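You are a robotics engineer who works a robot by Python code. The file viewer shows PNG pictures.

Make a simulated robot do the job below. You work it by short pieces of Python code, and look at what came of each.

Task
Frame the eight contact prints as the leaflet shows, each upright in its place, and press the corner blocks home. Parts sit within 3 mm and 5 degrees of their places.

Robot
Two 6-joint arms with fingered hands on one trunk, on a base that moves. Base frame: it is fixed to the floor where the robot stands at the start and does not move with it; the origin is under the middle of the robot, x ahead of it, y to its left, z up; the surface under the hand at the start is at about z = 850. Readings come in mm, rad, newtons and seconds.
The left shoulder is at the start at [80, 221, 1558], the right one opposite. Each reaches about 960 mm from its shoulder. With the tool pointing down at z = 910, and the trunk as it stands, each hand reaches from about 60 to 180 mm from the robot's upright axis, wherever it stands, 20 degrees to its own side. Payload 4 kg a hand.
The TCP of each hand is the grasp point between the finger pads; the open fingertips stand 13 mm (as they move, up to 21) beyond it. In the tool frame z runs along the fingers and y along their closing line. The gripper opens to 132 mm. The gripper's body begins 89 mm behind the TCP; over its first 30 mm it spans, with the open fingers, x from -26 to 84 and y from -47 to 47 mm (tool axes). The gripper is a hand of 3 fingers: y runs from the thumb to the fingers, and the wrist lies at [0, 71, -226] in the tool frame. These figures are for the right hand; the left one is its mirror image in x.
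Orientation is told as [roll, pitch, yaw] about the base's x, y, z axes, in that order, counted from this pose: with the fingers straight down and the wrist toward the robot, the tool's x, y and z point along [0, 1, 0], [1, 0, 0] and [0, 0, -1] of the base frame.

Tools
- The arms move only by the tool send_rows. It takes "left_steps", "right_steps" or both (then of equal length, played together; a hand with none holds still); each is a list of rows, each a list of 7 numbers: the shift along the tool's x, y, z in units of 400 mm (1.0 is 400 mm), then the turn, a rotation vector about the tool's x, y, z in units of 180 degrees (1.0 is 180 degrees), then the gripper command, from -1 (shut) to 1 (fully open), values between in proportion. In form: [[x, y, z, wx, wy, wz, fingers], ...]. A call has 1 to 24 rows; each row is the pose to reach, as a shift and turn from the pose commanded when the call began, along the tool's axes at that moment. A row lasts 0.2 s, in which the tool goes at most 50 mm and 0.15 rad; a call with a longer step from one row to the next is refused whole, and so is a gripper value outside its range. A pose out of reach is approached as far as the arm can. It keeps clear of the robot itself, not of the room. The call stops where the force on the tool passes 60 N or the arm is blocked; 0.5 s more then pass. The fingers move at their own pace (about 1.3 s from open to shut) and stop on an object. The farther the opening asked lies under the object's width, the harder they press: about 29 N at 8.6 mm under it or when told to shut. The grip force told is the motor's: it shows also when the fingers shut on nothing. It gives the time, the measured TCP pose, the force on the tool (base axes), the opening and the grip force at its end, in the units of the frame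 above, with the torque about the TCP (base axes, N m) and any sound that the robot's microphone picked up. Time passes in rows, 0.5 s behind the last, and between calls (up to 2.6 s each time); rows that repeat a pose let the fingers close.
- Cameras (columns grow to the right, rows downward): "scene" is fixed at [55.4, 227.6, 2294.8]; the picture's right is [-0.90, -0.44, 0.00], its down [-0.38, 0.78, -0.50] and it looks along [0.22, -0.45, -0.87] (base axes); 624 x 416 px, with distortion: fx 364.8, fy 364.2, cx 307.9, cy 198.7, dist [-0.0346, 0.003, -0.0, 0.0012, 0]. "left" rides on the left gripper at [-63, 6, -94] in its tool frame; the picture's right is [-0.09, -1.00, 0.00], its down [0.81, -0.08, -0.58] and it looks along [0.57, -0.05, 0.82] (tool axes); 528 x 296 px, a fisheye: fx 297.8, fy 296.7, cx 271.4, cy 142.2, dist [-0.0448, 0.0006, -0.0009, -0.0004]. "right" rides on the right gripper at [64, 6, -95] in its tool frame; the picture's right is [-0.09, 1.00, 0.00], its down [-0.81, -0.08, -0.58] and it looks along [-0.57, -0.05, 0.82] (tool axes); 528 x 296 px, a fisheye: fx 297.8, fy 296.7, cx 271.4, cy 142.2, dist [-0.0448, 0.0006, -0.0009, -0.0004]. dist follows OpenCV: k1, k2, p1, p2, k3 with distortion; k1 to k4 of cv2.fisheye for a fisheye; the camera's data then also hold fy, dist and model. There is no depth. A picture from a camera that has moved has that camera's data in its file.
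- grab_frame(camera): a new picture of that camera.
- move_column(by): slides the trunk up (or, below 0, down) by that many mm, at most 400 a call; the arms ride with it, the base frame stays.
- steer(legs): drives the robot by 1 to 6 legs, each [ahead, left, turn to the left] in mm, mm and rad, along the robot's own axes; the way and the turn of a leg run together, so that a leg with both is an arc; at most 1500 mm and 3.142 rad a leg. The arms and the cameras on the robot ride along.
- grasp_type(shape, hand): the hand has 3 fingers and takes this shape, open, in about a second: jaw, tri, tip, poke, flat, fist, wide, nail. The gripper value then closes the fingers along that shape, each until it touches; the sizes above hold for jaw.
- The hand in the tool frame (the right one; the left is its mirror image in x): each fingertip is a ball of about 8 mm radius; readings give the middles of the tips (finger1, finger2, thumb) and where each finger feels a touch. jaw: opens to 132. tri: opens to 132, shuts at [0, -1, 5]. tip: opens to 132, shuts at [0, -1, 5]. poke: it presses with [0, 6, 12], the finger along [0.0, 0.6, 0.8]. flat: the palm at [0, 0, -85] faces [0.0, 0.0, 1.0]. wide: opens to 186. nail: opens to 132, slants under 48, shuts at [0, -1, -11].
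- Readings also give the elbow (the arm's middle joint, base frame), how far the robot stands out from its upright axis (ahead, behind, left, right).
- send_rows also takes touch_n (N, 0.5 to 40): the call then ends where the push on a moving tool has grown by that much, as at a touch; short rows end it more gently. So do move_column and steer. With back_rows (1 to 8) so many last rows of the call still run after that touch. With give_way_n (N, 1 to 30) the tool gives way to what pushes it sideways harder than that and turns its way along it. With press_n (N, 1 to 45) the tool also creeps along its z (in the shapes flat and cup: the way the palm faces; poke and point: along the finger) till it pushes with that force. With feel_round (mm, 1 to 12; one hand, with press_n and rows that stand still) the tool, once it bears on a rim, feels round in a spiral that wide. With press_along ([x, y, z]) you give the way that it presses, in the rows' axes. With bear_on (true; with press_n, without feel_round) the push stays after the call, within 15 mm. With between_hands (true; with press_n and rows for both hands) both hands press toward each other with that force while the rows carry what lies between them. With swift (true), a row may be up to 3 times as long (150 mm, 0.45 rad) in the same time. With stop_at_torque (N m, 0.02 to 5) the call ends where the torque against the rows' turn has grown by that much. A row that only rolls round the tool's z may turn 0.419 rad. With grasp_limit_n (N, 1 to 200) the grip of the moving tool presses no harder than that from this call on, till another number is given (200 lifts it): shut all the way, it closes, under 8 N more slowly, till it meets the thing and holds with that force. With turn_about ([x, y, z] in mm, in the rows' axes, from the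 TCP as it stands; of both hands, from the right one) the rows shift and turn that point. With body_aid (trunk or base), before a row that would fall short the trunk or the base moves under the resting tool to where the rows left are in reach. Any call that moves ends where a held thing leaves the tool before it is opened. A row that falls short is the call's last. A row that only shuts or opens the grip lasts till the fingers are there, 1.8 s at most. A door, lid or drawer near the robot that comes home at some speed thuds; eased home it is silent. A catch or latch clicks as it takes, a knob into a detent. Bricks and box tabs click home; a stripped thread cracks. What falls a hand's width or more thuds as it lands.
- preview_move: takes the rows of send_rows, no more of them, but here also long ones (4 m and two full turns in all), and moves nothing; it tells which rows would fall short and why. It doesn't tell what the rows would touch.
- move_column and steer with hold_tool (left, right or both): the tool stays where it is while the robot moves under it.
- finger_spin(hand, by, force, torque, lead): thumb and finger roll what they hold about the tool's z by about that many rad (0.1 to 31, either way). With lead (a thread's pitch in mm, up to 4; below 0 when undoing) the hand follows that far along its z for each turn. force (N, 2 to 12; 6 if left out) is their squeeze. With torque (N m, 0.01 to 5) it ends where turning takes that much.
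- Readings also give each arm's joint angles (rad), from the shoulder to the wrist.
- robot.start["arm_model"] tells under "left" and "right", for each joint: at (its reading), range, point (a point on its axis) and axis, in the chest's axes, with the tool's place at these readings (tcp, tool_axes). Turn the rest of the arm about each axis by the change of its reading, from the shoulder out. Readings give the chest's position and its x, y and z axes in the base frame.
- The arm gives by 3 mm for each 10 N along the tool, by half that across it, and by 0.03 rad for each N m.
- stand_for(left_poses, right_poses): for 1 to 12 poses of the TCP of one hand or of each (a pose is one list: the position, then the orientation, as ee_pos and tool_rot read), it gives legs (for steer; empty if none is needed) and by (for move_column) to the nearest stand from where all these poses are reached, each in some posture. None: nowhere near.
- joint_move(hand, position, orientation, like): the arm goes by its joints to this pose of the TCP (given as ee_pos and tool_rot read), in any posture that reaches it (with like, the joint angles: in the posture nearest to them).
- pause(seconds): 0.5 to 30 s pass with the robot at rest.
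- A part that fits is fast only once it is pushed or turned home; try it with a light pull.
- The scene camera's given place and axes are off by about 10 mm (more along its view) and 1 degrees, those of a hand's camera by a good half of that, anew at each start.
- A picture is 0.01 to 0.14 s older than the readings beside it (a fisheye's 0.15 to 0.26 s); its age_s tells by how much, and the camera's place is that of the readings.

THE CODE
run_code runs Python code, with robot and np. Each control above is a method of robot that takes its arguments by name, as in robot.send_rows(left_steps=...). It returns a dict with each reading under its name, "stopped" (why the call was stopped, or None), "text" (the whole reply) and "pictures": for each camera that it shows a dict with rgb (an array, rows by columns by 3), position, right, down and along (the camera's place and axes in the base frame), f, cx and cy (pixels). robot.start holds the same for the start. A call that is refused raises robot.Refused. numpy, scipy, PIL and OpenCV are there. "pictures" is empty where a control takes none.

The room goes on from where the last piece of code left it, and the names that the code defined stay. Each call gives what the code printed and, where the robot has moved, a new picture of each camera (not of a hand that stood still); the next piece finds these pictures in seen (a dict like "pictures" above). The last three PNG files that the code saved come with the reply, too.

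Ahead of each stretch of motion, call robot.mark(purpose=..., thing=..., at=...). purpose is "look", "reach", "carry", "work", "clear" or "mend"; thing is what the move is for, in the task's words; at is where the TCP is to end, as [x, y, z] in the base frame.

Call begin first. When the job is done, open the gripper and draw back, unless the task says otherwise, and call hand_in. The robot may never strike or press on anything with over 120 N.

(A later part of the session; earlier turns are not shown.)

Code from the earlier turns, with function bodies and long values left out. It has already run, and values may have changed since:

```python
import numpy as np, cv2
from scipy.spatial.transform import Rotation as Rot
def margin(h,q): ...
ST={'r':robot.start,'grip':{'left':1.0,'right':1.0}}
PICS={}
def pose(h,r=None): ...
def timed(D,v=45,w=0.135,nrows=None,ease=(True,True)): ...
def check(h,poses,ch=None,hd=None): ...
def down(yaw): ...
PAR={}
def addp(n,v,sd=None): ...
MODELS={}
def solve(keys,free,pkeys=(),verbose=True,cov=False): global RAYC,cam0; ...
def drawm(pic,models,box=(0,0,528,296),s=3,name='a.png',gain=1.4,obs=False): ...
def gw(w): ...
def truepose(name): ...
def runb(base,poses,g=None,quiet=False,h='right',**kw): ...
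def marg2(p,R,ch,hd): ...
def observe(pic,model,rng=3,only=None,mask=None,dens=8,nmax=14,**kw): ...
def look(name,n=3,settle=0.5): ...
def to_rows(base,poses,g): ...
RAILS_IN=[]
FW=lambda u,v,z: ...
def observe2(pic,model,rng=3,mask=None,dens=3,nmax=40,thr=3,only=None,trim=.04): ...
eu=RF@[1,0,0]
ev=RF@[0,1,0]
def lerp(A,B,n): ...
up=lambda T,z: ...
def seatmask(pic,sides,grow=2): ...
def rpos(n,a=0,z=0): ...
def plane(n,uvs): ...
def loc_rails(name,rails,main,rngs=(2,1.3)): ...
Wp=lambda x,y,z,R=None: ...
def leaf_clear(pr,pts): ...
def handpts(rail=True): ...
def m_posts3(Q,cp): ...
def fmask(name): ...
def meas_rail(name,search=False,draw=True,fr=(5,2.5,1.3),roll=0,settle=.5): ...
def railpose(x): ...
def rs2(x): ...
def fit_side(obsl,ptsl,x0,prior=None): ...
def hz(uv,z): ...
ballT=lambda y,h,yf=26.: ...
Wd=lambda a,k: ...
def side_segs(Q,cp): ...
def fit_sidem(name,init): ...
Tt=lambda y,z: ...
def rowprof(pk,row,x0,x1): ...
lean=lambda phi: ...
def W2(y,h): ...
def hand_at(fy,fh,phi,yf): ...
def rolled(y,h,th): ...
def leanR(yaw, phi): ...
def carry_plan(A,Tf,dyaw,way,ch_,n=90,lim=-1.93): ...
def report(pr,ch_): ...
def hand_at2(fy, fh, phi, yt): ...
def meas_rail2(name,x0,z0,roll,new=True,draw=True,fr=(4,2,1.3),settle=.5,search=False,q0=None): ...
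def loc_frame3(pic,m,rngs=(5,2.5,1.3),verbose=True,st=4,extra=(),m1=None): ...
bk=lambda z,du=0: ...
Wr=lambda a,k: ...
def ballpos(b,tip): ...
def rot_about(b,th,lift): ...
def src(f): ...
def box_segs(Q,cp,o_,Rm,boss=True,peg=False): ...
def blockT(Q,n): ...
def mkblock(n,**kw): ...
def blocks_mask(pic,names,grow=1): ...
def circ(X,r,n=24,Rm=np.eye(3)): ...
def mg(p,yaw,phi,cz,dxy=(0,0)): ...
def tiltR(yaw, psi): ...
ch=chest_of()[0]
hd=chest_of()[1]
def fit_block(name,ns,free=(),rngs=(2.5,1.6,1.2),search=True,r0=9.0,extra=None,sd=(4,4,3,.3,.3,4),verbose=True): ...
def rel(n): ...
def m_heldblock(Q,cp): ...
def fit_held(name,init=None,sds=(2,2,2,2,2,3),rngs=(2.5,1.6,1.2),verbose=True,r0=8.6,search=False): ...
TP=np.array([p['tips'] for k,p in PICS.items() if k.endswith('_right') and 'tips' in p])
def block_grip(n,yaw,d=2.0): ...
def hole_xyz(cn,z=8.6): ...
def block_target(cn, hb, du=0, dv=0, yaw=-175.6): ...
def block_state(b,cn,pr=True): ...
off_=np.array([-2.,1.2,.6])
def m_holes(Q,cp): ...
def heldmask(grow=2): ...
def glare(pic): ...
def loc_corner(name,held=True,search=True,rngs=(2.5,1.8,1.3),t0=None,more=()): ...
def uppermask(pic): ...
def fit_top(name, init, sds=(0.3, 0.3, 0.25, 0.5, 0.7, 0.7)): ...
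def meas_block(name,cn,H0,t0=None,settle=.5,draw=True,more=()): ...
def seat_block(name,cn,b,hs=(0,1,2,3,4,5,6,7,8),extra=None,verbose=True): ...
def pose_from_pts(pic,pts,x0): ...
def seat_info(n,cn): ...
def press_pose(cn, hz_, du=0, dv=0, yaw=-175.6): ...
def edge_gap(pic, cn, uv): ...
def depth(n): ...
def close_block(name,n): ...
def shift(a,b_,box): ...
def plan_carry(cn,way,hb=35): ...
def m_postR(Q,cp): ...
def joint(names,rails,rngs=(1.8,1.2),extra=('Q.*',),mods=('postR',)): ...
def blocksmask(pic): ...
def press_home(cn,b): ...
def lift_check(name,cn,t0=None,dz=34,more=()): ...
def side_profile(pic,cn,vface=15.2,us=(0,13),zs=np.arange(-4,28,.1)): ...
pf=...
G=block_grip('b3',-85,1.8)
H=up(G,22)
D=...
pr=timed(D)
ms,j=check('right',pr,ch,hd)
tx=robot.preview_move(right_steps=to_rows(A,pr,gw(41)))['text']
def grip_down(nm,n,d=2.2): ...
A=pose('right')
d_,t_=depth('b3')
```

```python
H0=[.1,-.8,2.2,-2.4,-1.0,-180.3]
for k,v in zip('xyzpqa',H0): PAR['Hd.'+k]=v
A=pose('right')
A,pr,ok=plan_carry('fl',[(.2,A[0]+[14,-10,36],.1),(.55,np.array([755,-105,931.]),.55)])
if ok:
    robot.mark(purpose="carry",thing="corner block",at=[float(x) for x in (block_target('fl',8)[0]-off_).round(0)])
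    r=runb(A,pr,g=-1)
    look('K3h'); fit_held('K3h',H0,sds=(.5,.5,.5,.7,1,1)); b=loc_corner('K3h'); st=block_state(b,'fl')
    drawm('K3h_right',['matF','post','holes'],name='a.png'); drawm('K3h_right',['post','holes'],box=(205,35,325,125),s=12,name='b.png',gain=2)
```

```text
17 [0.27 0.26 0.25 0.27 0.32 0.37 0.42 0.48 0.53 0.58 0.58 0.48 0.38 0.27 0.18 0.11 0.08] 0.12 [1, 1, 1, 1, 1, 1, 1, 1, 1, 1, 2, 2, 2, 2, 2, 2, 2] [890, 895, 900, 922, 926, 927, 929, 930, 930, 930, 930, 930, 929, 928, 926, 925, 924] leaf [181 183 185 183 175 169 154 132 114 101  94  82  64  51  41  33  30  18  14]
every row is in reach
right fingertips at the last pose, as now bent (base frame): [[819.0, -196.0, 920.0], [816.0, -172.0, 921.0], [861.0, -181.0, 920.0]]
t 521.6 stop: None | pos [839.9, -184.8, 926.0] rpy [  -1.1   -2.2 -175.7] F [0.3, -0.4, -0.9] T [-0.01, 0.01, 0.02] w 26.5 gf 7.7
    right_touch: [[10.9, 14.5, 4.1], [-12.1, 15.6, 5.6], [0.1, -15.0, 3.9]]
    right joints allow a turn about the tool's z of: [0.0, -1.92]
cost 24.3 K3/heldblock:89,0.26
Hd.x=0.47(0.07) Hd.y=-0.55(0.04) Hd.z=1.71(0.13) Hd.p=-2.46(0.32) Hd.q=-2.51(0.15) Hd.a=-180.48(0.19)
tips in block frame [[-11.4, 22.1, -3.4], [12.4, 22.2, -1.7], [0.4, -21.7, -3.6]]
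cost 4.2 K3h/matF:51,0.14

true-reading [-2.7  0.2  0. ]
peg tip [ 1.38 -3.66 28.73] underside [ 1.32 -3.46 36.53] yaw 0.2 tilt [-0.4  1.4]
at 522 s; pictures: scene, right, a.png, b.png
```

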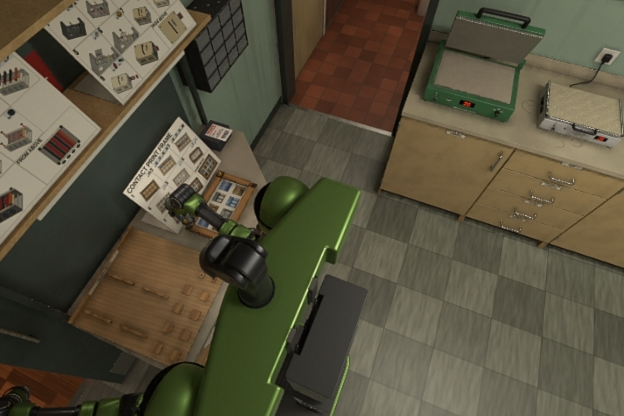

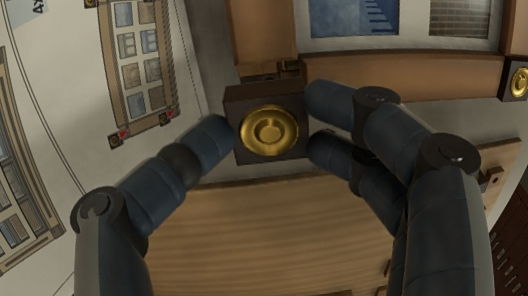

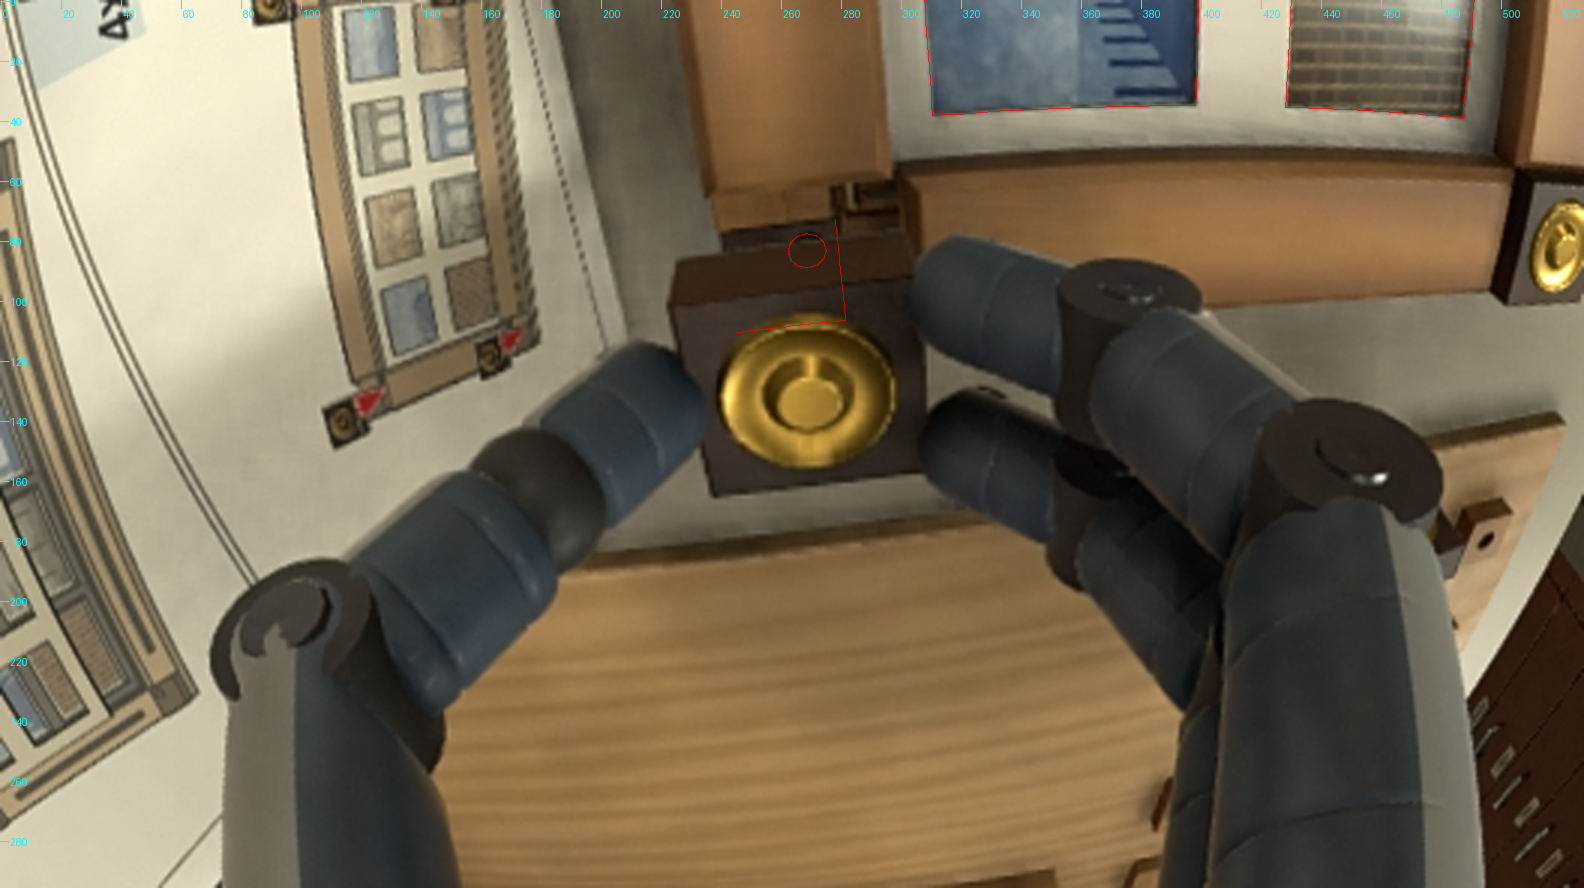

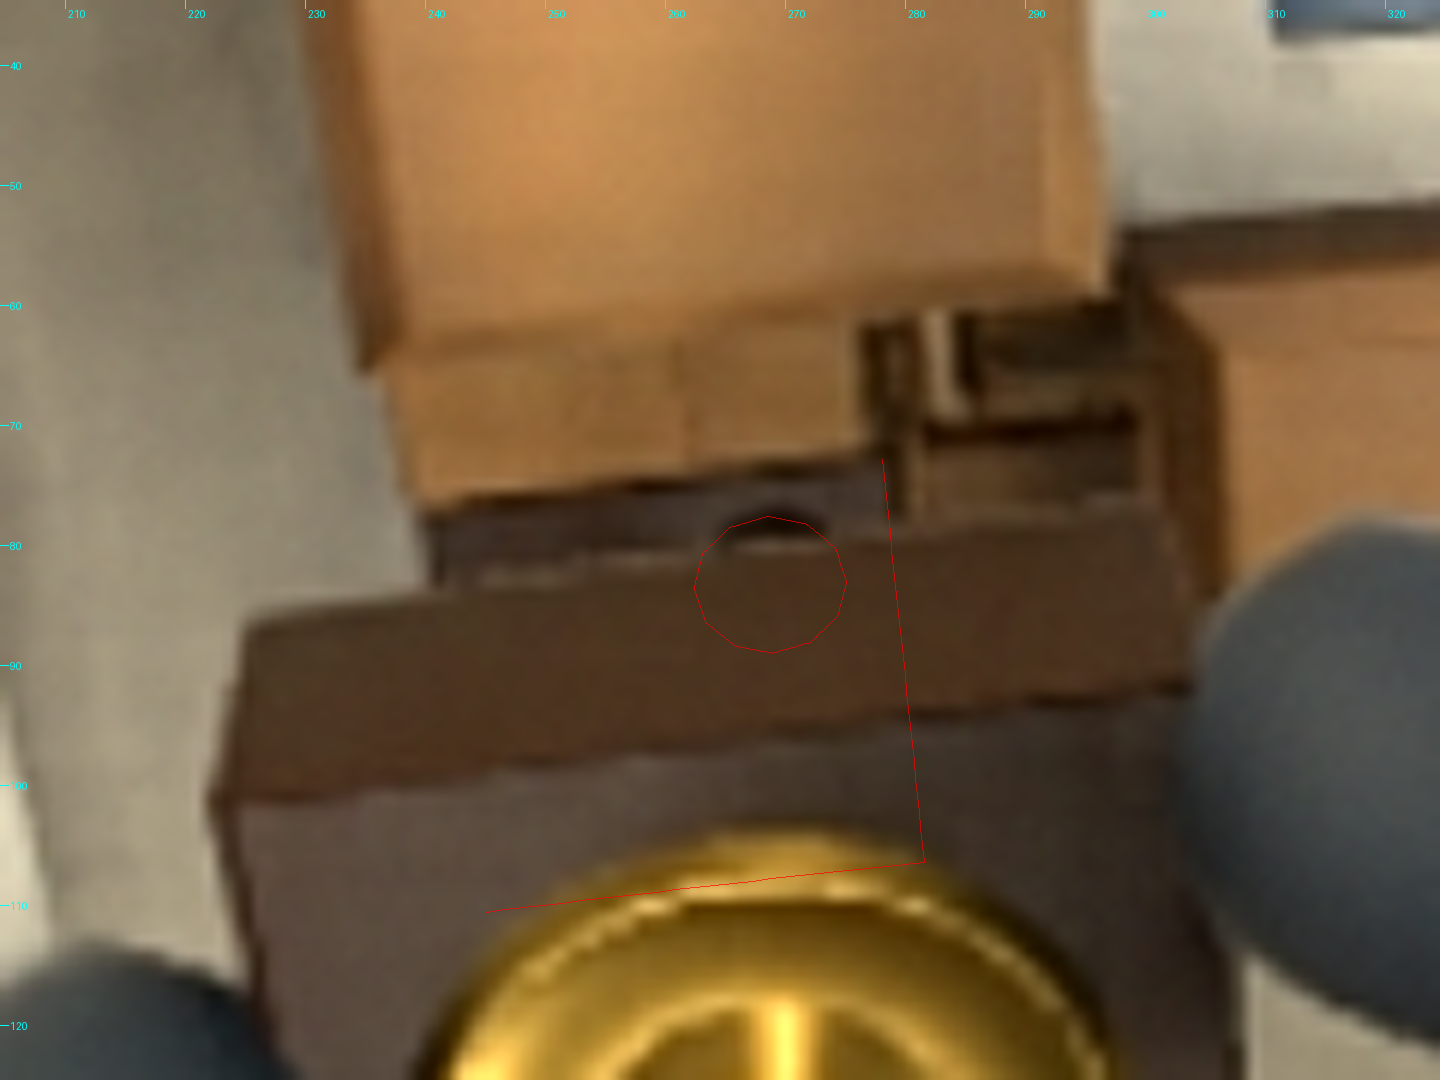

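```python
print('near edge',shift('K3c_right','K3h_right',(218,94,245,110)),'far corner',shift('K3c_right','K3h_right',(228,152,260,175)),'boss',shift('K3c_right','K3h_right',(240,105,298,158)))
def m_postL(Q,cp):
    W=lambda a,c_,z:FW(Q['F.hu']+a,Q['F.hv']+c_,z)
    return {'o':(W(15.0,-5,8.6),W(15.0,14.5,8.6),eu,1)}
MODELS['postL']=m_postL
for sd_ in('left','far'):
    for k,s in zip('uvzpqa',(.5,.5,.3,.4,.15,.15)): addp('P'+sd_+'.'+k,PAR['P'+sd_+'.'+k],s)
PAR['Pfar.v']=1.0
print({k:round(float(v),2) for k,v in PAR.items() if k.startswith(('Pleft','Pfar'))})
def joint(names,rails,rngs=(1.8,1.2),extra=(),mods=(),free_rails=True):
    for rng in rngs:
        ks=[]
        for nm in names:
            pic=nm+'_right'; fm=fmask(nm)|glare(pic); hm=heldmask(1); sm=seatmask(pic,RAILS_IN,2); up_=uppermask(pic)
            observe(pic,'matF',rng,mask=fm|hm|sm,thr=8,dens=2,trim=.08); observe2(pic,'holes',min(rng,1.3),mask=fm|heldmask(0)|up_,thr=2,dens=1,trim=.15); ks+=[(pic,'matF'),(pic,'holes')]
            for mm in mods: observe2(pic,mm,rng,mask=fm|hm,thr=2.5,dens=1.2,nmax=60); ks.append((pic,mm))
            for sd_ in rails: observe2(pic,'P'+sd_,rng,mask=fm|heldmask(3)|blocksmask(pic),thr=3,dens=3,nmax=60,only=lambda s:s[0] in 'ts'); ks.append((pic,'P'+sd_))
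        solve(ks,[nm+'_right.*' for nm in names]+(['P'+s+'.*' for s in rails] if free_rails else [])+list(extra),verbose=rng==rngs[-1])
    for nm in names: b=truepose(nm+'_right'); print(nm,'true-reading',(b[0]-PICS[nm+'_right']['tcp']).round(2))
    return b
for nm,t in(('K1h',None),('K1l',None),('K1r',None)): print(nm,[round(PAR[nm+'_right.t'+k],2) for k in 'xyz'])
b=joint(['K3h'],['left','far'],mods=('postL','Snlt')); st=block_state(b,'fl')
drawm('K3h_right',['matF','postL','holes','Pleft','Pfar','Snlt'],box=(205,0,528,125),s=5,name='a.png',gain=2)
```

```text
near edge (array([0.35, 0.13]), 0.948) far corner (array([-0.05, -0.78]), 0.929) boss (array([ 0.02, -0.  ]), 0.507)
{'Pleft.u': 1.67, 'Pleft.v': 144.17, 'Pleft.z': -1.09, 'Pleft.p': 0.26, 'Pleft.q': 0.55, 'Pleft.a': 179.92, 'Pfar.u': 83.67, 'Pfar.v': 1.0, 'Pfar.z': -0.78, 'Pfar.p': -0.36, 'Pfar.q': -0.08, 'Pfar.a': 89.87}
K1h [np.float64(-1.28), np.float64(1.14), np.float64(0.93)]
K1l [np.float64(-2.29), np.float64(0.58), np.float64(0.18)]
K1r [np.float64(-0.77), np.float64(-0.01), np.float64(-0.35)]
cost 57.7 K3h/matF:51,0.28 K3h/Snlt:63,0.33 K3h/Pleft:88,0.19 K3h/Pfar:17,0.15
Pleft.u=1.67(0.50) Pleft.v=145.01(0.18) Pleft.z=-1.10(0.26) Pleft.p=0.56(0.28) Pleft.q=0.49(0.14) Pleft.a=179.73(0.07) Pfar.u=83.55(0.26) Pfar.v=2.45(0.50) Pfar.z=-0.80(0.27) Pfar.p=-0.41(0.39) Pfar.q=-0.07(0.14) Pfar.a=89.82(0.13)
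K3h true-reading [-3.1   0.39 -0.38]
peg tip [ 1.11 -3.55 28.35] underside [ 1.   -3.33 36.14] yaw 0.1 tilt [-0.8  1.6]
at 522 s; pictures: a.png
```

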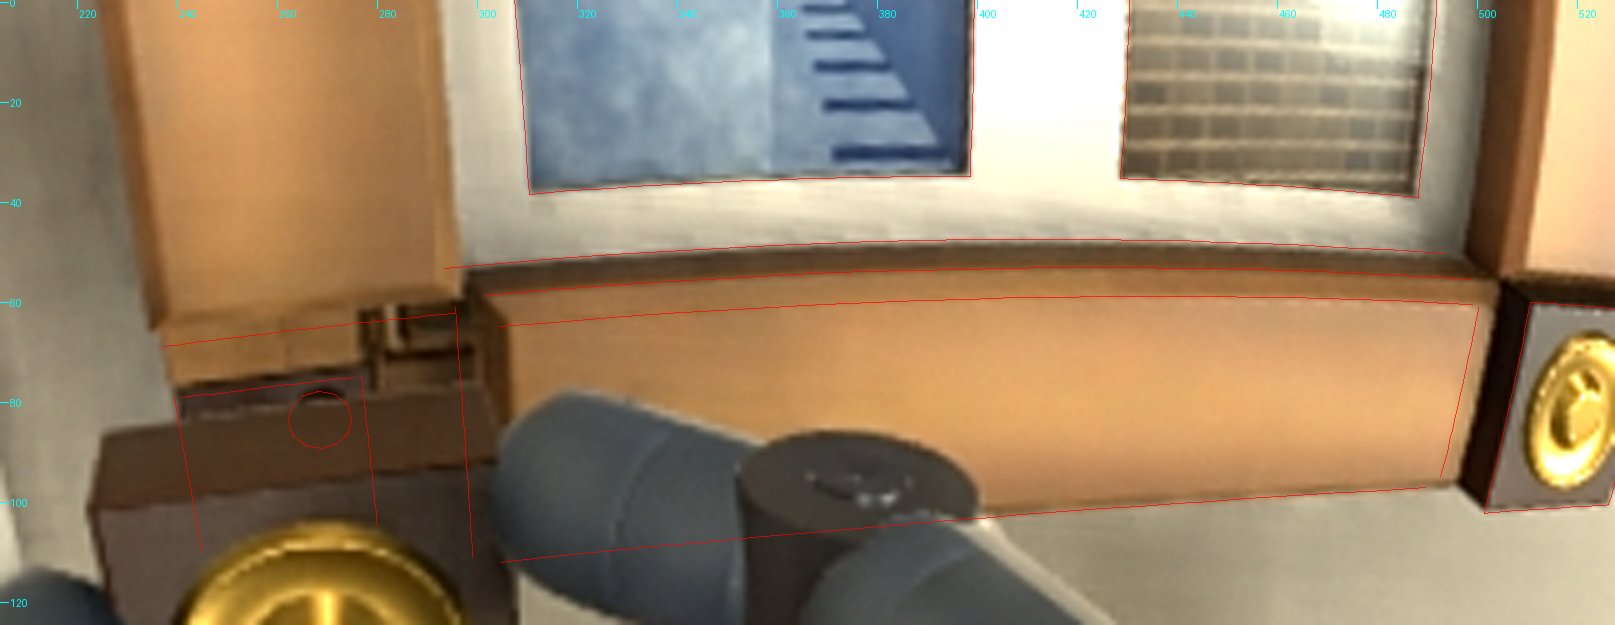

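```python
H0=[.3,-.6,1.95,-2.4,-2.0,-180.4]
for k,v in zip('xyzpqa',H0): PAR['Hd.'+k]=v
T=block_target('fl',12.3,0,.4); print(check('right',[T],ch,hd))
r=runb(b,[lerp(b,up(T,10),2)[0],up(T,10),up(T,4),up(T,1),T])
def meas2(name,cn,H0,rails,mods,t0):
    look(name); fit_top(name,H0); b=loc_corner(name,t0=t0); b=joint([name],rails,mods=mods,free_rails=False); st=block_state(b,cn); print('F',ST['r']['right_contact_force'],'T',ST['r']['right_wrist_torque']); return b,st
b,st=meas2('K3l','fl',H0,['left','far'],(),np.array([-3,.4,-.2]))
drawm('K3l_right',['matF','Pleft','Pfar','Snlt'],name='a.png',gain=1.6); drawm('K3l_tool',['heldblock'],box=(190,50,340,190),s=7,name='b.png',gain=2.2)
```

```text
(array([0.09]), 0)
t 523.3 stop: None | pos [837.4, -179.4, 902.2] rpy [  -2.    -2.6 -175.7] F [0.3, -0.3, -0.3] T [-0.02, -0.01, -0.02] w 26.4 gf 8.5
    right_touch: [[10.6, 15.0, 5.1], [-12.5, 14.9, 4.5], [-0.1, -16.0, 4.1]]
    right joints allow a turn about the tool's z of: [0.0, -5.934]
cost 10.9 K3/heldblock:55,0.22
Hd.x=0.34(0.12) Hd.y=-1.05(0.06) Hd.z=1.92(0.19) Hd.p=-2.05(0.34) Hd.q=-1.03(0.21) Hd.a=-180.07(0.21)
cost 2.7 K3l/matF:52,0.14

true-reading [-1.7 -0.2 -0.1]
cost 26.1 K3l/matF:52,0.29 K3l/Pleft:81,0.26 K3l/Pfar:17,0.24

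K3l true-reading [-1.98 -0.01 -0.73]
peg tip [0.26 2.5  4.25] underside [ 0.33  2.39 12.04] yaw -0.1 tilt [ 0.6 -0.7]
F [0.4, 0.0, 0.3] T [0.01, 0.01, -0.03]
at 524 s; pictures: scene, right, a.png, b.png
```

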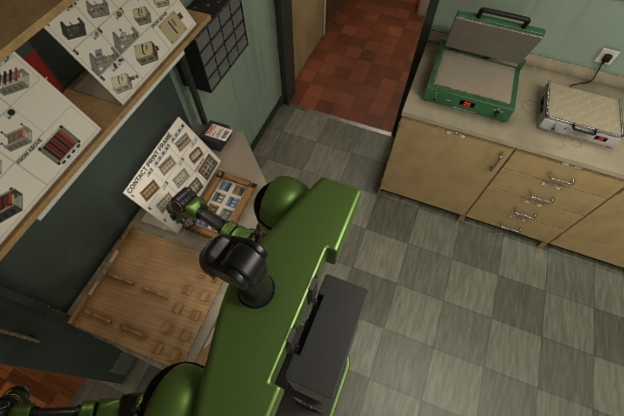

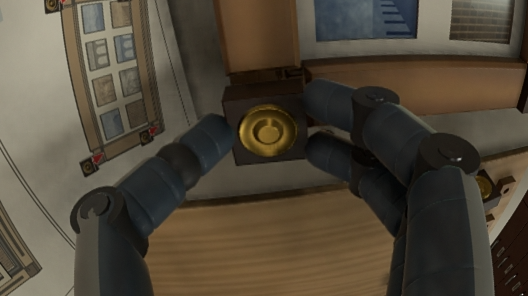

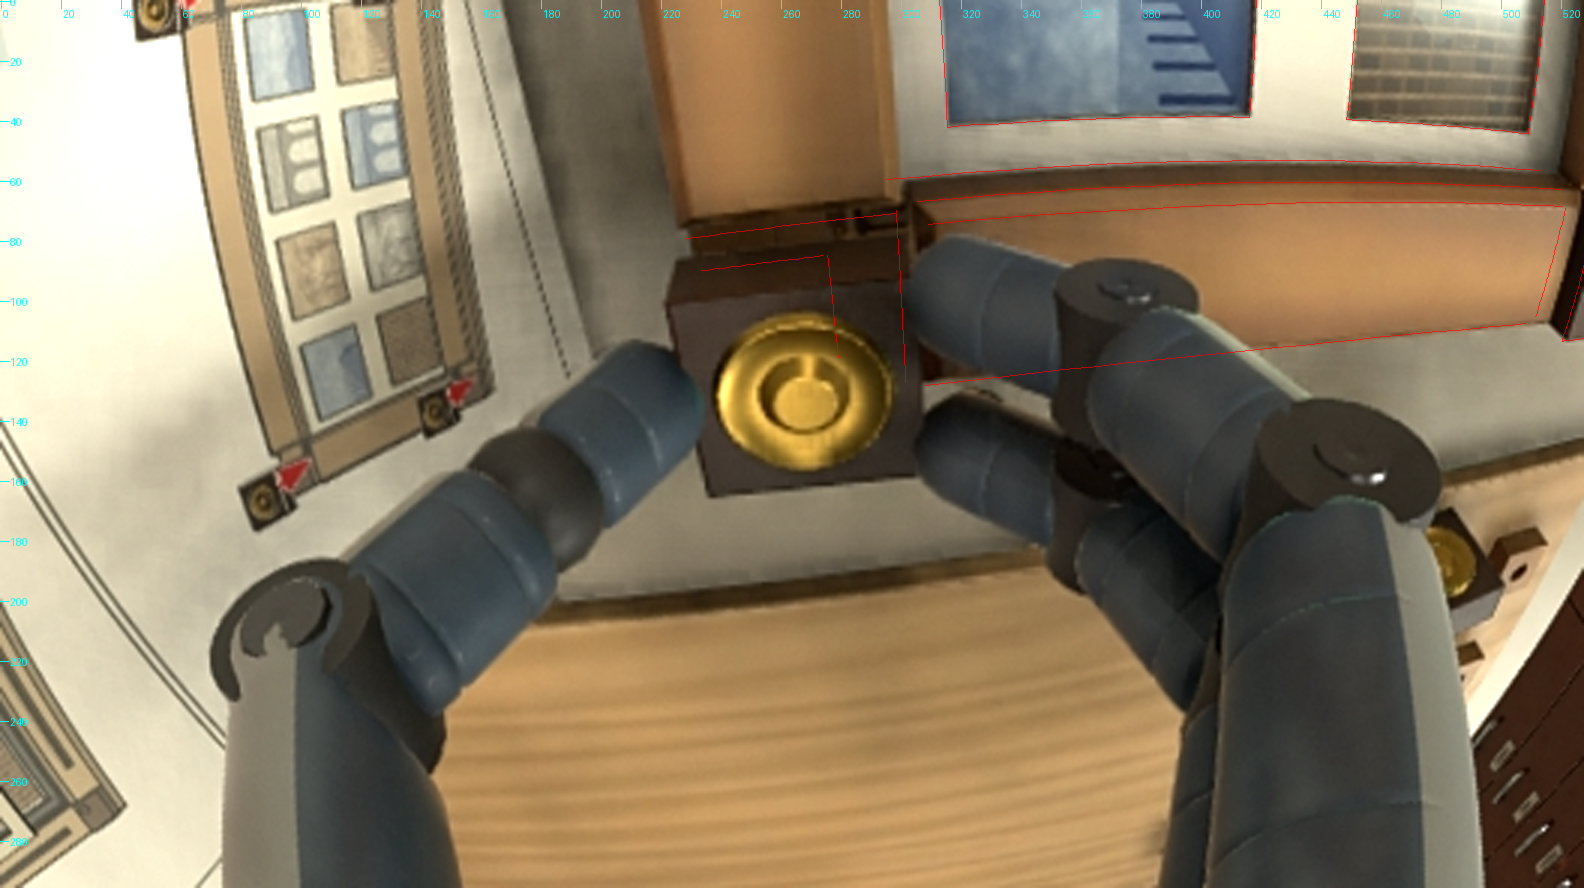

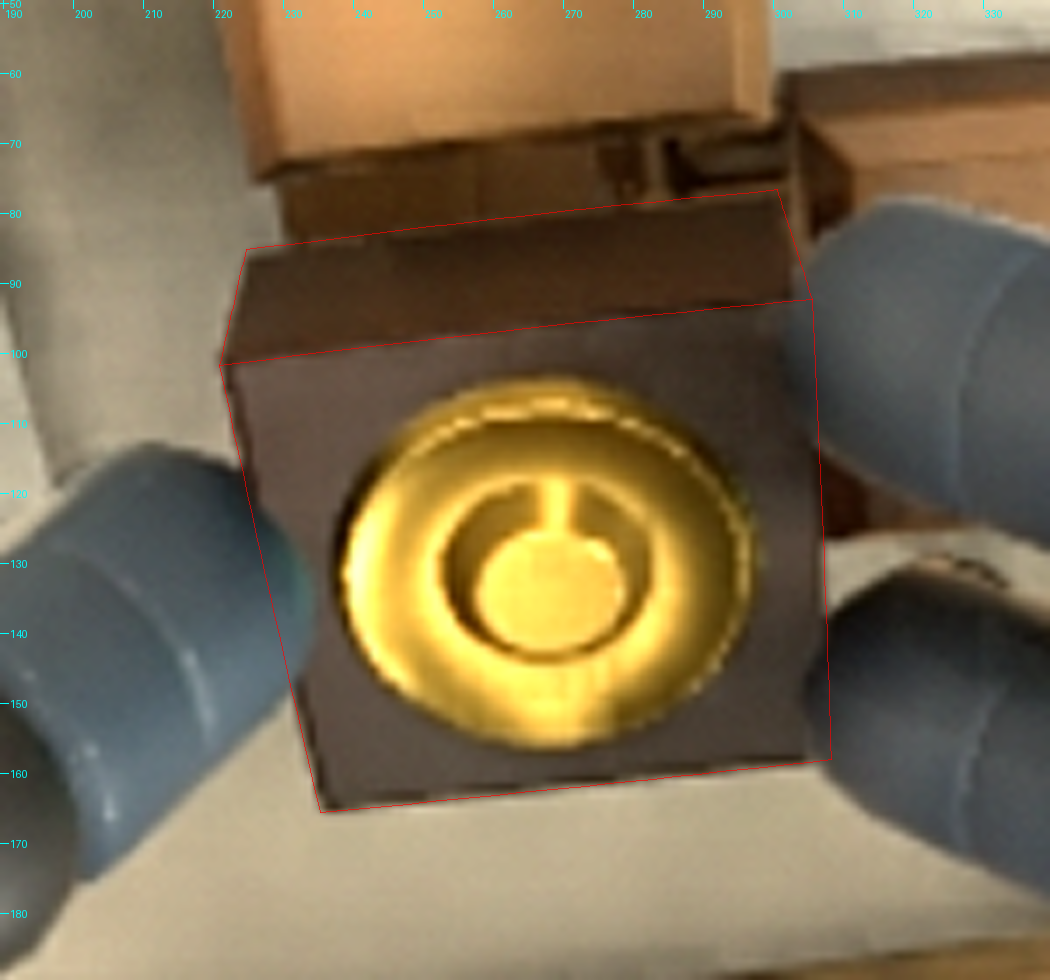

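```python
H0=[.3,-1.0,1.95,-2.2,-1.2,-180.2]
p_=b[0]-.25*eu-1.9*ev
r=runb(b,[(p_+[0,0,-z],b[1]) for z in(.8,1.8,2.8)],touch_n=2.5)
b,st=meas2('K3m','fl',H0,['left','far'],(),np.array([-2,0,-.5]))
```

```text
t 524.6 stop: None | pos [837.7, -181.5, 901.1] rpy [  -1.9   -2.5 -175.7] F [0.6, 0.8, -0.2] T [0.0, -0.07, -0.02] w 26.4 gf 8.5
    right_touch: [[10.9, 14.9, 5.2], [-12.6, 15.7, 5.5], [-0.3, -15.5, 4.0]]
    right joints allow a turn about the tool's z of: [0.0, -3.316]
cost 11.9 K3/heldblock:58,0.22
Hd.x=0.20(0.11) Hd.y=-1.18(0.05) Hd.z=2.17(0.18) Hd.p=-1.79(0.34) Hd.q=-0.69(0.21) Hd.a=-180.22(0.21)
cost 3.8 K3m/matF:54,0.14

true-reading [-4.3 -1.1  1.2]
cost 28.3 K3m/matF:54,0.17 K3m/Pleft:71,0.27 K3m/Pfar:16,0.17

K3m true-reading [-4.4  -1.1   1.05]
peg tip [-0.43  0.47  1.98] underside [-0.32  0.31  9.77] yaw 0.0 tilt [ 0.8 -1.2]
F [0.0, 0.2, 1.4] T [-0.02, 0.0, -0.04]
at 525 s; pictures: scene
```

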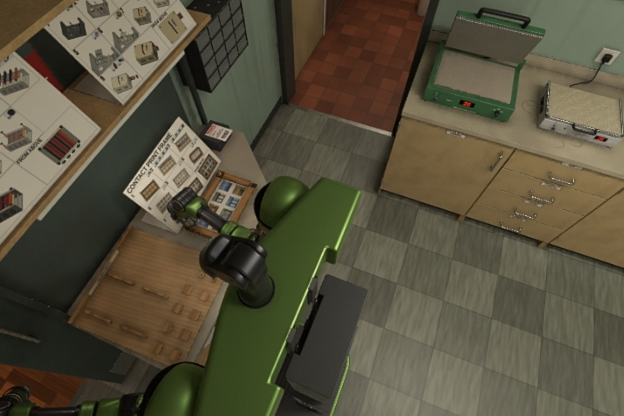

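```python
p_=b[0]+.3*eu
r=runb(b,[(p_+[0,0,-z],b[1]) for z in(.9,1.8,2.7,3.6,4.2)],touch_n=2.0)
b,st=meas2('K3n','fl',H0,['left','far'],(),np.array([-3,-.5,.3]))
drawm('K3n_tool',['heldblock'],box=(190,50,340,190),s=7,name='b.png',gain=2.2)
if st[1][2]<7.2 and abs(st[0][0])<.9 and abs(st[0][1]-.2)<.9:
    r=runb(b,[b],g=gw(33.5)); look('K3p'); b=loc_corner('K3p',t0=np.array([-3,-.5,.3])); seat_block('K3p','fl',b); drawm('K3p_right',['Sflt'],box=(190,50,340,190),s=7,name='a.png',gain=2.2)
```

```text
t 526.8 stop: stopped in row 5 (right hand): the force on the tool changed by as much as was asked; the commanded pose now lies on the row's line, as far along as the tool got | pos [839.0, -183.2, 897.3] rpy [  -1.9   -2.5 -175.7] F [1.0, -0.8, -0.4] T [0.0, 0.01, 0.0] w 27.0 gf 8.2
    right_touch: [[11.3, 13.9, 5.6], [-11.7, 15.2, 5.3], [-0.1, -16.2, 4.2]]
    right joints allow a turn about the tool's z of: [0.0, -2.793]
    stopped in row 5 (right hand): the force on the tool changed by as much as was asked; the commanded pose now lies on the row's line, as far along as the tool got
cost 9.1 K3/heldblock:55,0.21
Hd.x=0.20(0.11) Hd.y=-1.18(0.06) Hd.z=2.03(0.18) Hd.p=-1.59(0.34) Hd.q=-1.25(0.21) Hd.a=-180.26(0.21)
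cost 3.9 K3n/matF:56,0.14

true-reading [-4.   0.9  0.8]
cost 33.3 K3n/matF:56,0.25 K3n/Pleft:67,0.35 K3n/Pfar:19,0.30

K3n true-reading [-4.23  0.99  0.2 ]
peg tip [-0.76 -0.14 -0.03] underside [-0.62 -0.22  7.76] yaw 0.1 tilt [ 1.  -0.6]
F [-1.2, 0.9, 1.3] T [0.01, 0.0, -0.01]
at 527 s; pictures: scene, b.png
```

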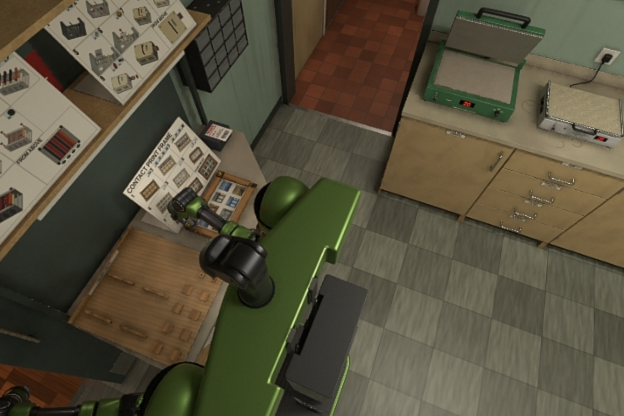

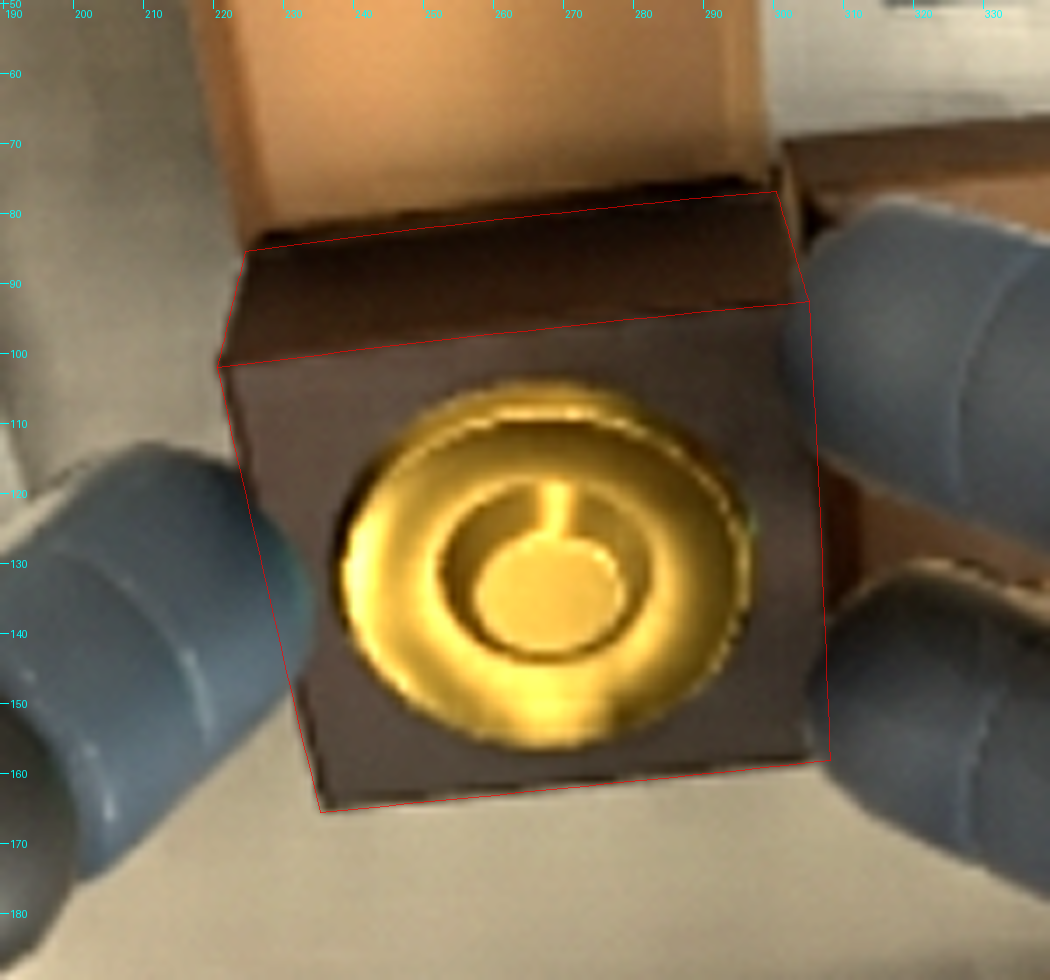

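```python
p_=b[0]+.6*eu+.6*ev
r=runb(b,[(p_+[0,0,-z],b[1]) for z in(0,.7,1.4,2.0)],touch_n=3.0)
b,st=meas2('K3o','fl',H0,['left','far'],(),np.array([-3.5,.5,.3]))
if st[1][2]<7.2 and abs(st[0][0])<.9 and abs(st[0][1]-.2)<.9:
    r=runb(b,[b],g=gw(33.5)); look('K3p'); b=loc_corner('K3p',t0=np.array([-3,-.5,.3])); seat_block('K3p','fl',b); drawm('K3p_right',['Sflt'],box=(190,50,340,190),s=7,name='a.png',gain=2.2)
```

```text
t 528.2 stop: None | pos [839.0, -181.7, 896.1] rpy [  -1.9   -2.5 -175.7] F [-0.1, -1.1, 1.6] T [-0.04, 0.03, -0.01] w 27.4 gf 7.8
    right_touch: [[11.7, 15.7, 5.5], [-12.1, 15.1, 5.2], [-0.2, -15.6, 4.1]]
    right joints allow a turn about the tool's z of: [0.0, -2.618]
cost 9.4 K3/heldblock:49,0.23
Hd.x=0.21(0.13) Hd.y=-0.96(0.11) Hd.z=2.06(0.21) Hd.p=-1.98(0.42) Hd.q=-2.52(0.22) Hd.a=-179.74(0.32)
cost 2.8 K3o/matF:56,0.13

true-reading [-3.1  0.1 -0.1]
cost 28.0 K3o/matF:56,0.17 K3o/Pleft:69,0.30 K3o/Pfar:18,0.29

K3o true-reading [-3.32  0.27 -0.62]
peg tip [ 0.03  0.13 -2.28] underside [0.13 0.23 5.52] yaw -0.4 tilt [0.7 0.7]
F [0.3, -0.7, 1.2] T [-0.03, 0.0, 0.04]
t 530.0 stop: None | pos [838.6, -181.2, 895.6] rpy [  -2.1   -2.6 -175.6] F [0.2, 0.7, 0.7] T [-0.02, 0.05, 0.03] w 30.9 gf 0.0
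    right_touch: [[14.4, 22.3, 13.9], -, -]
    right joints allow a turn about the tool's z of: [0.0, -2.618]
cost 3.2 K3p/matF:55,0.14

true-reading [-2.7  0.3  0.2]
(np.float32(23.896793), (np.float64(1.5), -1))
cost 16.8 K3p/Sflt:73,0.18
Sfl.x=835.89(0.03) Sfl.y=-183.10(0.12) Sfl.z=891.02(0.19) Sfl.p=-2.30(0.21) Sfl.q=-0.44(0.40) Sfl.a=3.96(0.19)
seat: du -0.40 dv -1.22 gap 3.26 yaw -0.5 tilt -2.3 -0.4
at 531 s; pictures: scene, right, a.png
```

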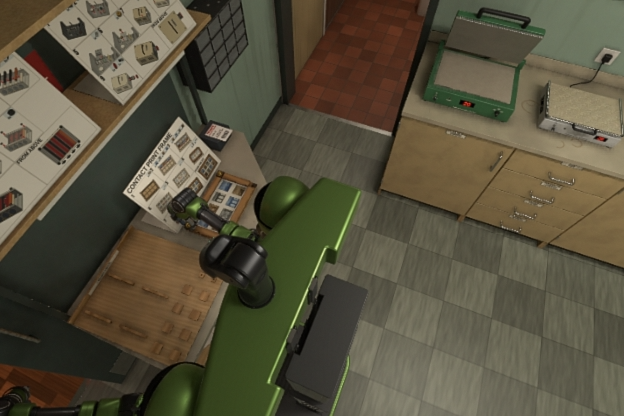

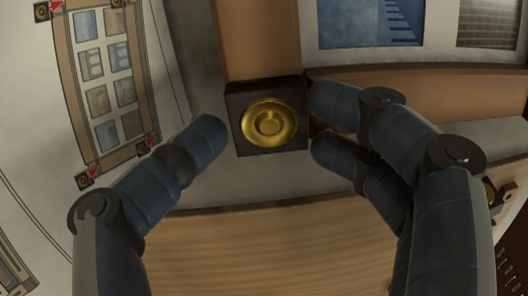

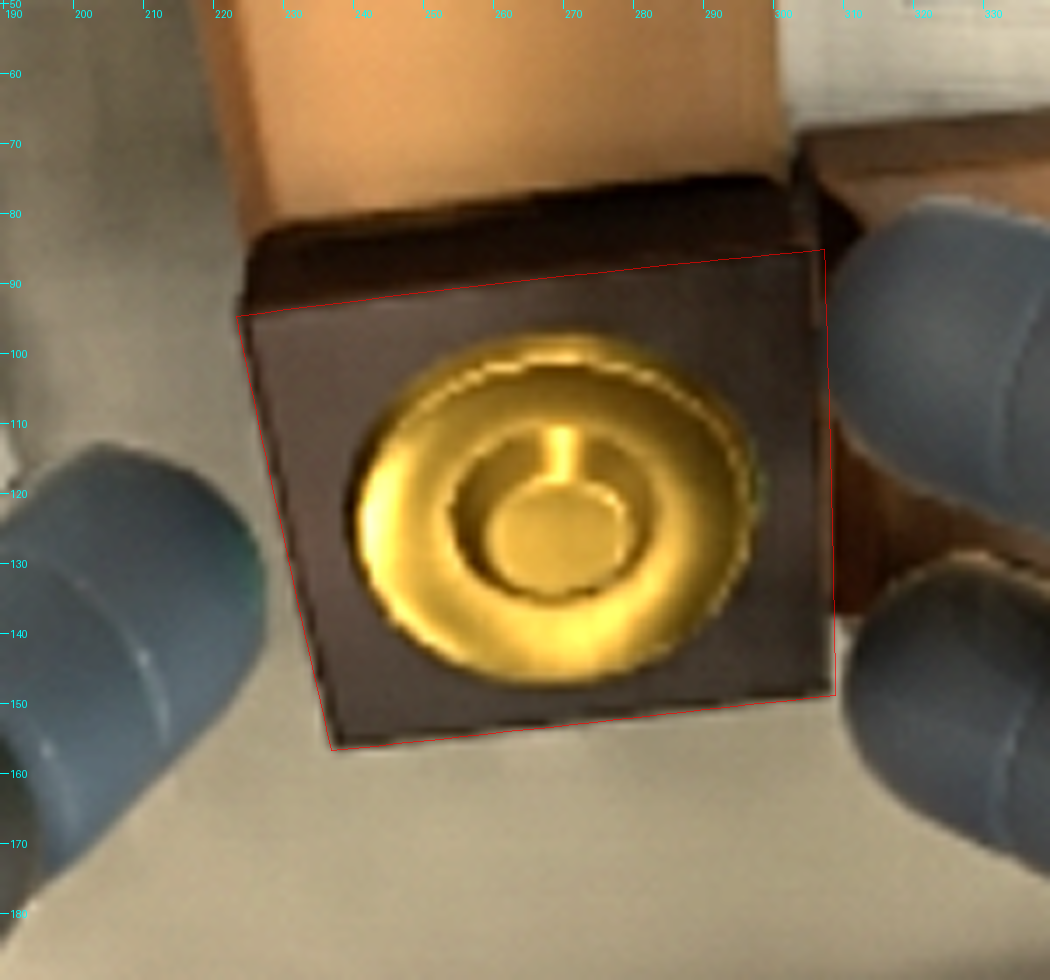

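```python
print(check('right',[press_pose('fl',31),press_pose('fl',20)],ch,hd))
r=press_home('fl',b)
if 'snap' in r['text']: b=lift_check('K3r','fl',t0=np.array([-3,0,0]))
```

```text
(array([0.09, 0.09]), np.float64(0.03101685175417712))
t 533.3 stop: None | pos [839.1, -180.3, 903.2] rpy [  -0.2   -3.  -175.7] F [0.7, -0.1, 0.0] T [-0.02, 0.03, -0.02] w 0.0 gf 29.1
    right joints allow a turn about the tool's z of: [0.0, -5.934]
t 534.7 stop: None | pos [838.6, -180.6, 897.5] rpy [   0.    -3.  -175.3] F [-9.0, -1.6, 23.1] T [-0.06, 0.04, -0.03] w 0.0 gf 28.7
    right joints allow a turn about the tool's z of: [0.0, -2.443]
    heard: snap
['right_mean force: [-4.75, -0.45, 14.12]', 'heard: snap']
t 535.9 stop: None | pos [836.2, -179.4, 922.1] rpy [  -0.2   -3.2 -175.3] F [-0.1, 0.0, -0.3] T [0.01, 0.04, 0.02] w 38.8 gf 0.0
    right joints allow a turn about the tool's z of: [0.0, -1.92]
cost 4.2 K3r/matF:47,0.15

true-reading [-1.9 -0.7  0. ]
(np.float32(27.306702), (np.float64(1.0), 0))
cost 10.8 K3r/Sflt:93,0.18
Sfl.x=835.83(0.03) Sfl.y=-182.58(0.11) Sfl.z=890.23(0.23) Sfl.p=-1.31(0.29) Sfl.q=-0.72(0.53) Sfl.a=4.25(0.18)
seat: du -0.42 dv -0.69 gap 2.47 yaw -0.2 tilt -1.3 -0.7
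at 536 s; pictures: scene, right, a.png
```

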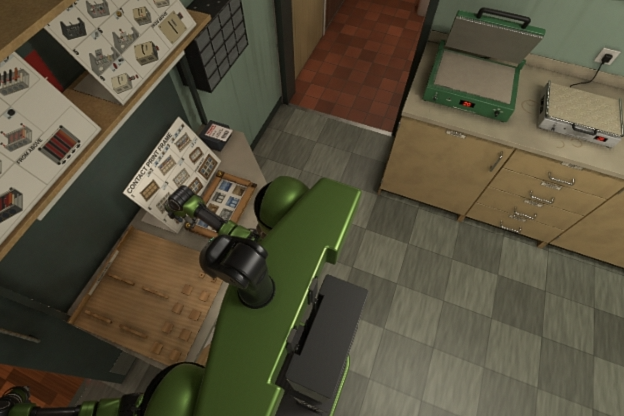

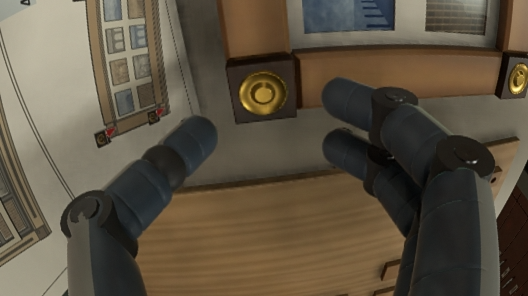

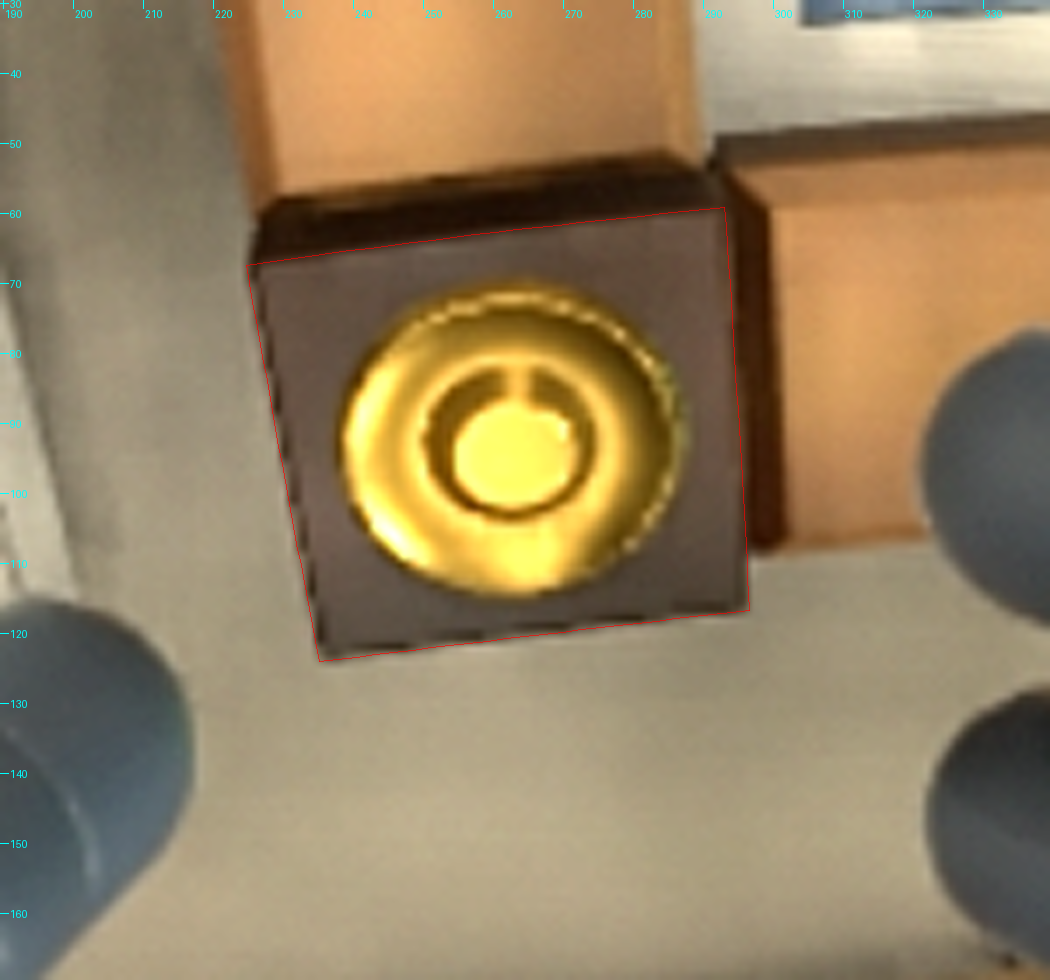

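```python
for k,v in zip('xyzpqa',(*hole_xyz('fl')[:2],hole_xyz('fl')[2]+PAR['K.h'],0,0,PAR['F.a'])): PAR['Sfl.'+k]=v
print('fingers x ever:',np.abs(TP[:,:2,0]).min(),np.abs(TP[:,:2,0]).max())
R=tiltR(15.2,-55); best=[]
for cx in(203,120,40):
  for cy in(-300,-200,-100,0,95,200):
    for h_ in(-.3,0,.3,.6):
      for cz in(1400,1480,1570):
        best.append((round(float(marg2(pf,R,(cx,cy,cz),h_)),2),cx,cy,h_,cz))
best.sort(reverse=True); print(best[:10])
print(robot.stand_for(right_poses=[[*map(float,pf),*map(float,Rot.from_matrix(R@down(0).T).as_euler('xyz'))]]))
for nm,p in(('st',[675,-75.5,884]),('b2',[621,-81,884]),('b1',[615.5,-25.5,884]),('b3',[670,-19,884]),('free',[730,-45,884])):
    print(nm,'vert',[round(float(marg2(np.array(p,float),down(y),ch,hd)),2) for y in(-145,-160,-175)],'pick2',[round(float(marg2(np.array(p,float),tiltR(y,-56),ch,hd)),2) for y in(-55,-70,-85,-100)],'set',[round(float(marg2(np.array(p,float),tiltR(y,34),ch,hd)),2) for y in(-70,-85,-100,-115,-130,-145)])
```

```text
fingers x ever: 11.0 12.8
Traceback (most recent call last):
  File "code319", line 8, in <module>
    best.append((round(float(marg2(pf,R,(cx,cy,cz),h_)),2),cx,cy,h_,cz))
                             ~~~~~^^^^^^^^^^^^^^^^^^^^
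  File "code34", line 5, in marg2
    q=aik('right',np.array(p)+SAG,R,np.array(ch,float),hd)
                  ~~~~~~~~~~~^~~~
ValueError: operands could not be broadcast together with shapes (320,) (3,)
at 536 s; pictures: none, as the robot has not moved
```

```python
pfb=np.array([675.4,-95.6,882.]); best=[]
for cx in(203,120,40):
  for cy in(-300,-200,-100,0,95,200):
    for h_ in(-.3,0,.3,.6):
      for cz in(1400,1480,1570):
        best.append((round(float(marg2(pfb,R,(cx,cy,cz),h_)),2),cx,cy,h_,cz))
best.sort(reverse=True); print(best[:10]); print([x for x in best if x[1]==203 and x[2]==95][:4])
for nm,p in(('st',[675,-75.5,884]),('b2',[621,-81,884]),('b1',[615.5,-25.5,884]),('b3',[670,-19,884]),('free',[730,-45,884])):
    print(nm,'vert',[round(float(marg2(np.array(p,float),down(y),ch,hd)),2) for y in(-145,-160,-175)],'pick2',[round(float(marg2(np.array(p,float),tiltR(y,-56),ch,hd)),2) for y in(-55,-70,-85,-100)],'set',[round(float(marg2(np.array(p,float),tiltR(y,34),ch,hd)),2) for y in(-70,-85,-100,-115,-130,-145)])
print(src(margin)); print(robot.start['arm_model']['right'])
```

```text
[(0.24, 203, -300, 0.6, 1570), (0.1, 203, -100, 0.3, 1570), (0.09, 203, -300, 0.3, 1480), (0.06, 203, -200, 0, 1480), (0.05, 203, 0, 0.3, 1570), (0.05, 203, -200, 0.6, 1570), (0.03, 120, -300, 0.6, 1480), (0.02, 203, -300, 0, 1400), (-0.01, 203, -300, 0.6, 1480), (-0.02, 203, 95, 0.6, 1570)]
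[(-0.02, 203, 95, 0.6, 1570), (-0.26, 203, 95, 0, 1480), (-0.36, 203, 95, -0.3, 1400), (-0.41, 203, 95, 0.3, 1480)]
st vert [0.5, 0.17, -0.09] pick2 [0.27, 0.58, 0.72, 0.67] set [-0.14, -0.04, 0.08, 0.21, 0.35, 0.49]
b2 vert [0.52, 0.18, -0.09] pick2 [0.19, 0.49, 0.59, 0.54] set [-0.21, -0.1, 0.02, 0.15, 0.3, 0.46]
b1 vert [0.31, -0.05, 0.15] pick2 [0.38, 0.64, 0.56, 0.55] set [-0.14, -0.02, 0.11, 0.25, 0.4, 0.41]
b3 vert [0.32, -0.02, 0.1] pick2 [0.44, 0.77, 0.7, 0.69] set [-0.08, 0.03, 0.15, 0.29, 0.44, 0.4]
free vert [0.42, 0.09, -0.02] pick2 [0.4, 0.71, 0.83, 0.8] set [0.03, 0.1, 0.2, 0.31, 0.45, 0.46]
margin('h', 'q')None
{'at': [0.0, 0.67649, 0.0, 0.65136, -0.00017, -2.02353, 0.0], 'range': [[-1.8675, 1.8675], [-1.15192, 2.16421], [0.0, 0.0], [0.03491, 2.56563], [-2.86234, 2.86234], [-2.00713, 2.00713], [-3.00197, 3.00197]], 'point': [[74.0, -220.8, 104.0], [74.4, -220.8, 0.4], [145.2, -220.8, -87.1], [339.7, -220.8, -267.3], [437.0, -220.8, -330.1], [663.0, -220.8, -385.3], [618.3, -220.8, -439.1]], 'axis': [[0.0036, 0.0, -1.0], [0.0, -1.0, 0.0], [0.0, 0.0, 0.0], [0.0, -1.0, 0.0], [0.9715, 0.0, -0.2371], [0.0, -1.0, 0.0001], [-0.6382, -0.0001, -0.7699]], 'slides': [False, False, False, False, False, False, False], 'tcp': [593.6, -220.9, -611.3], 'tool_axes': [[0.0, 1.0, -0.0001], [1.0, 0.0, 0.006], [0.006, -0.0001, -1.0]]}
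at 536 s; pictures: none, as the robot has not moved
```

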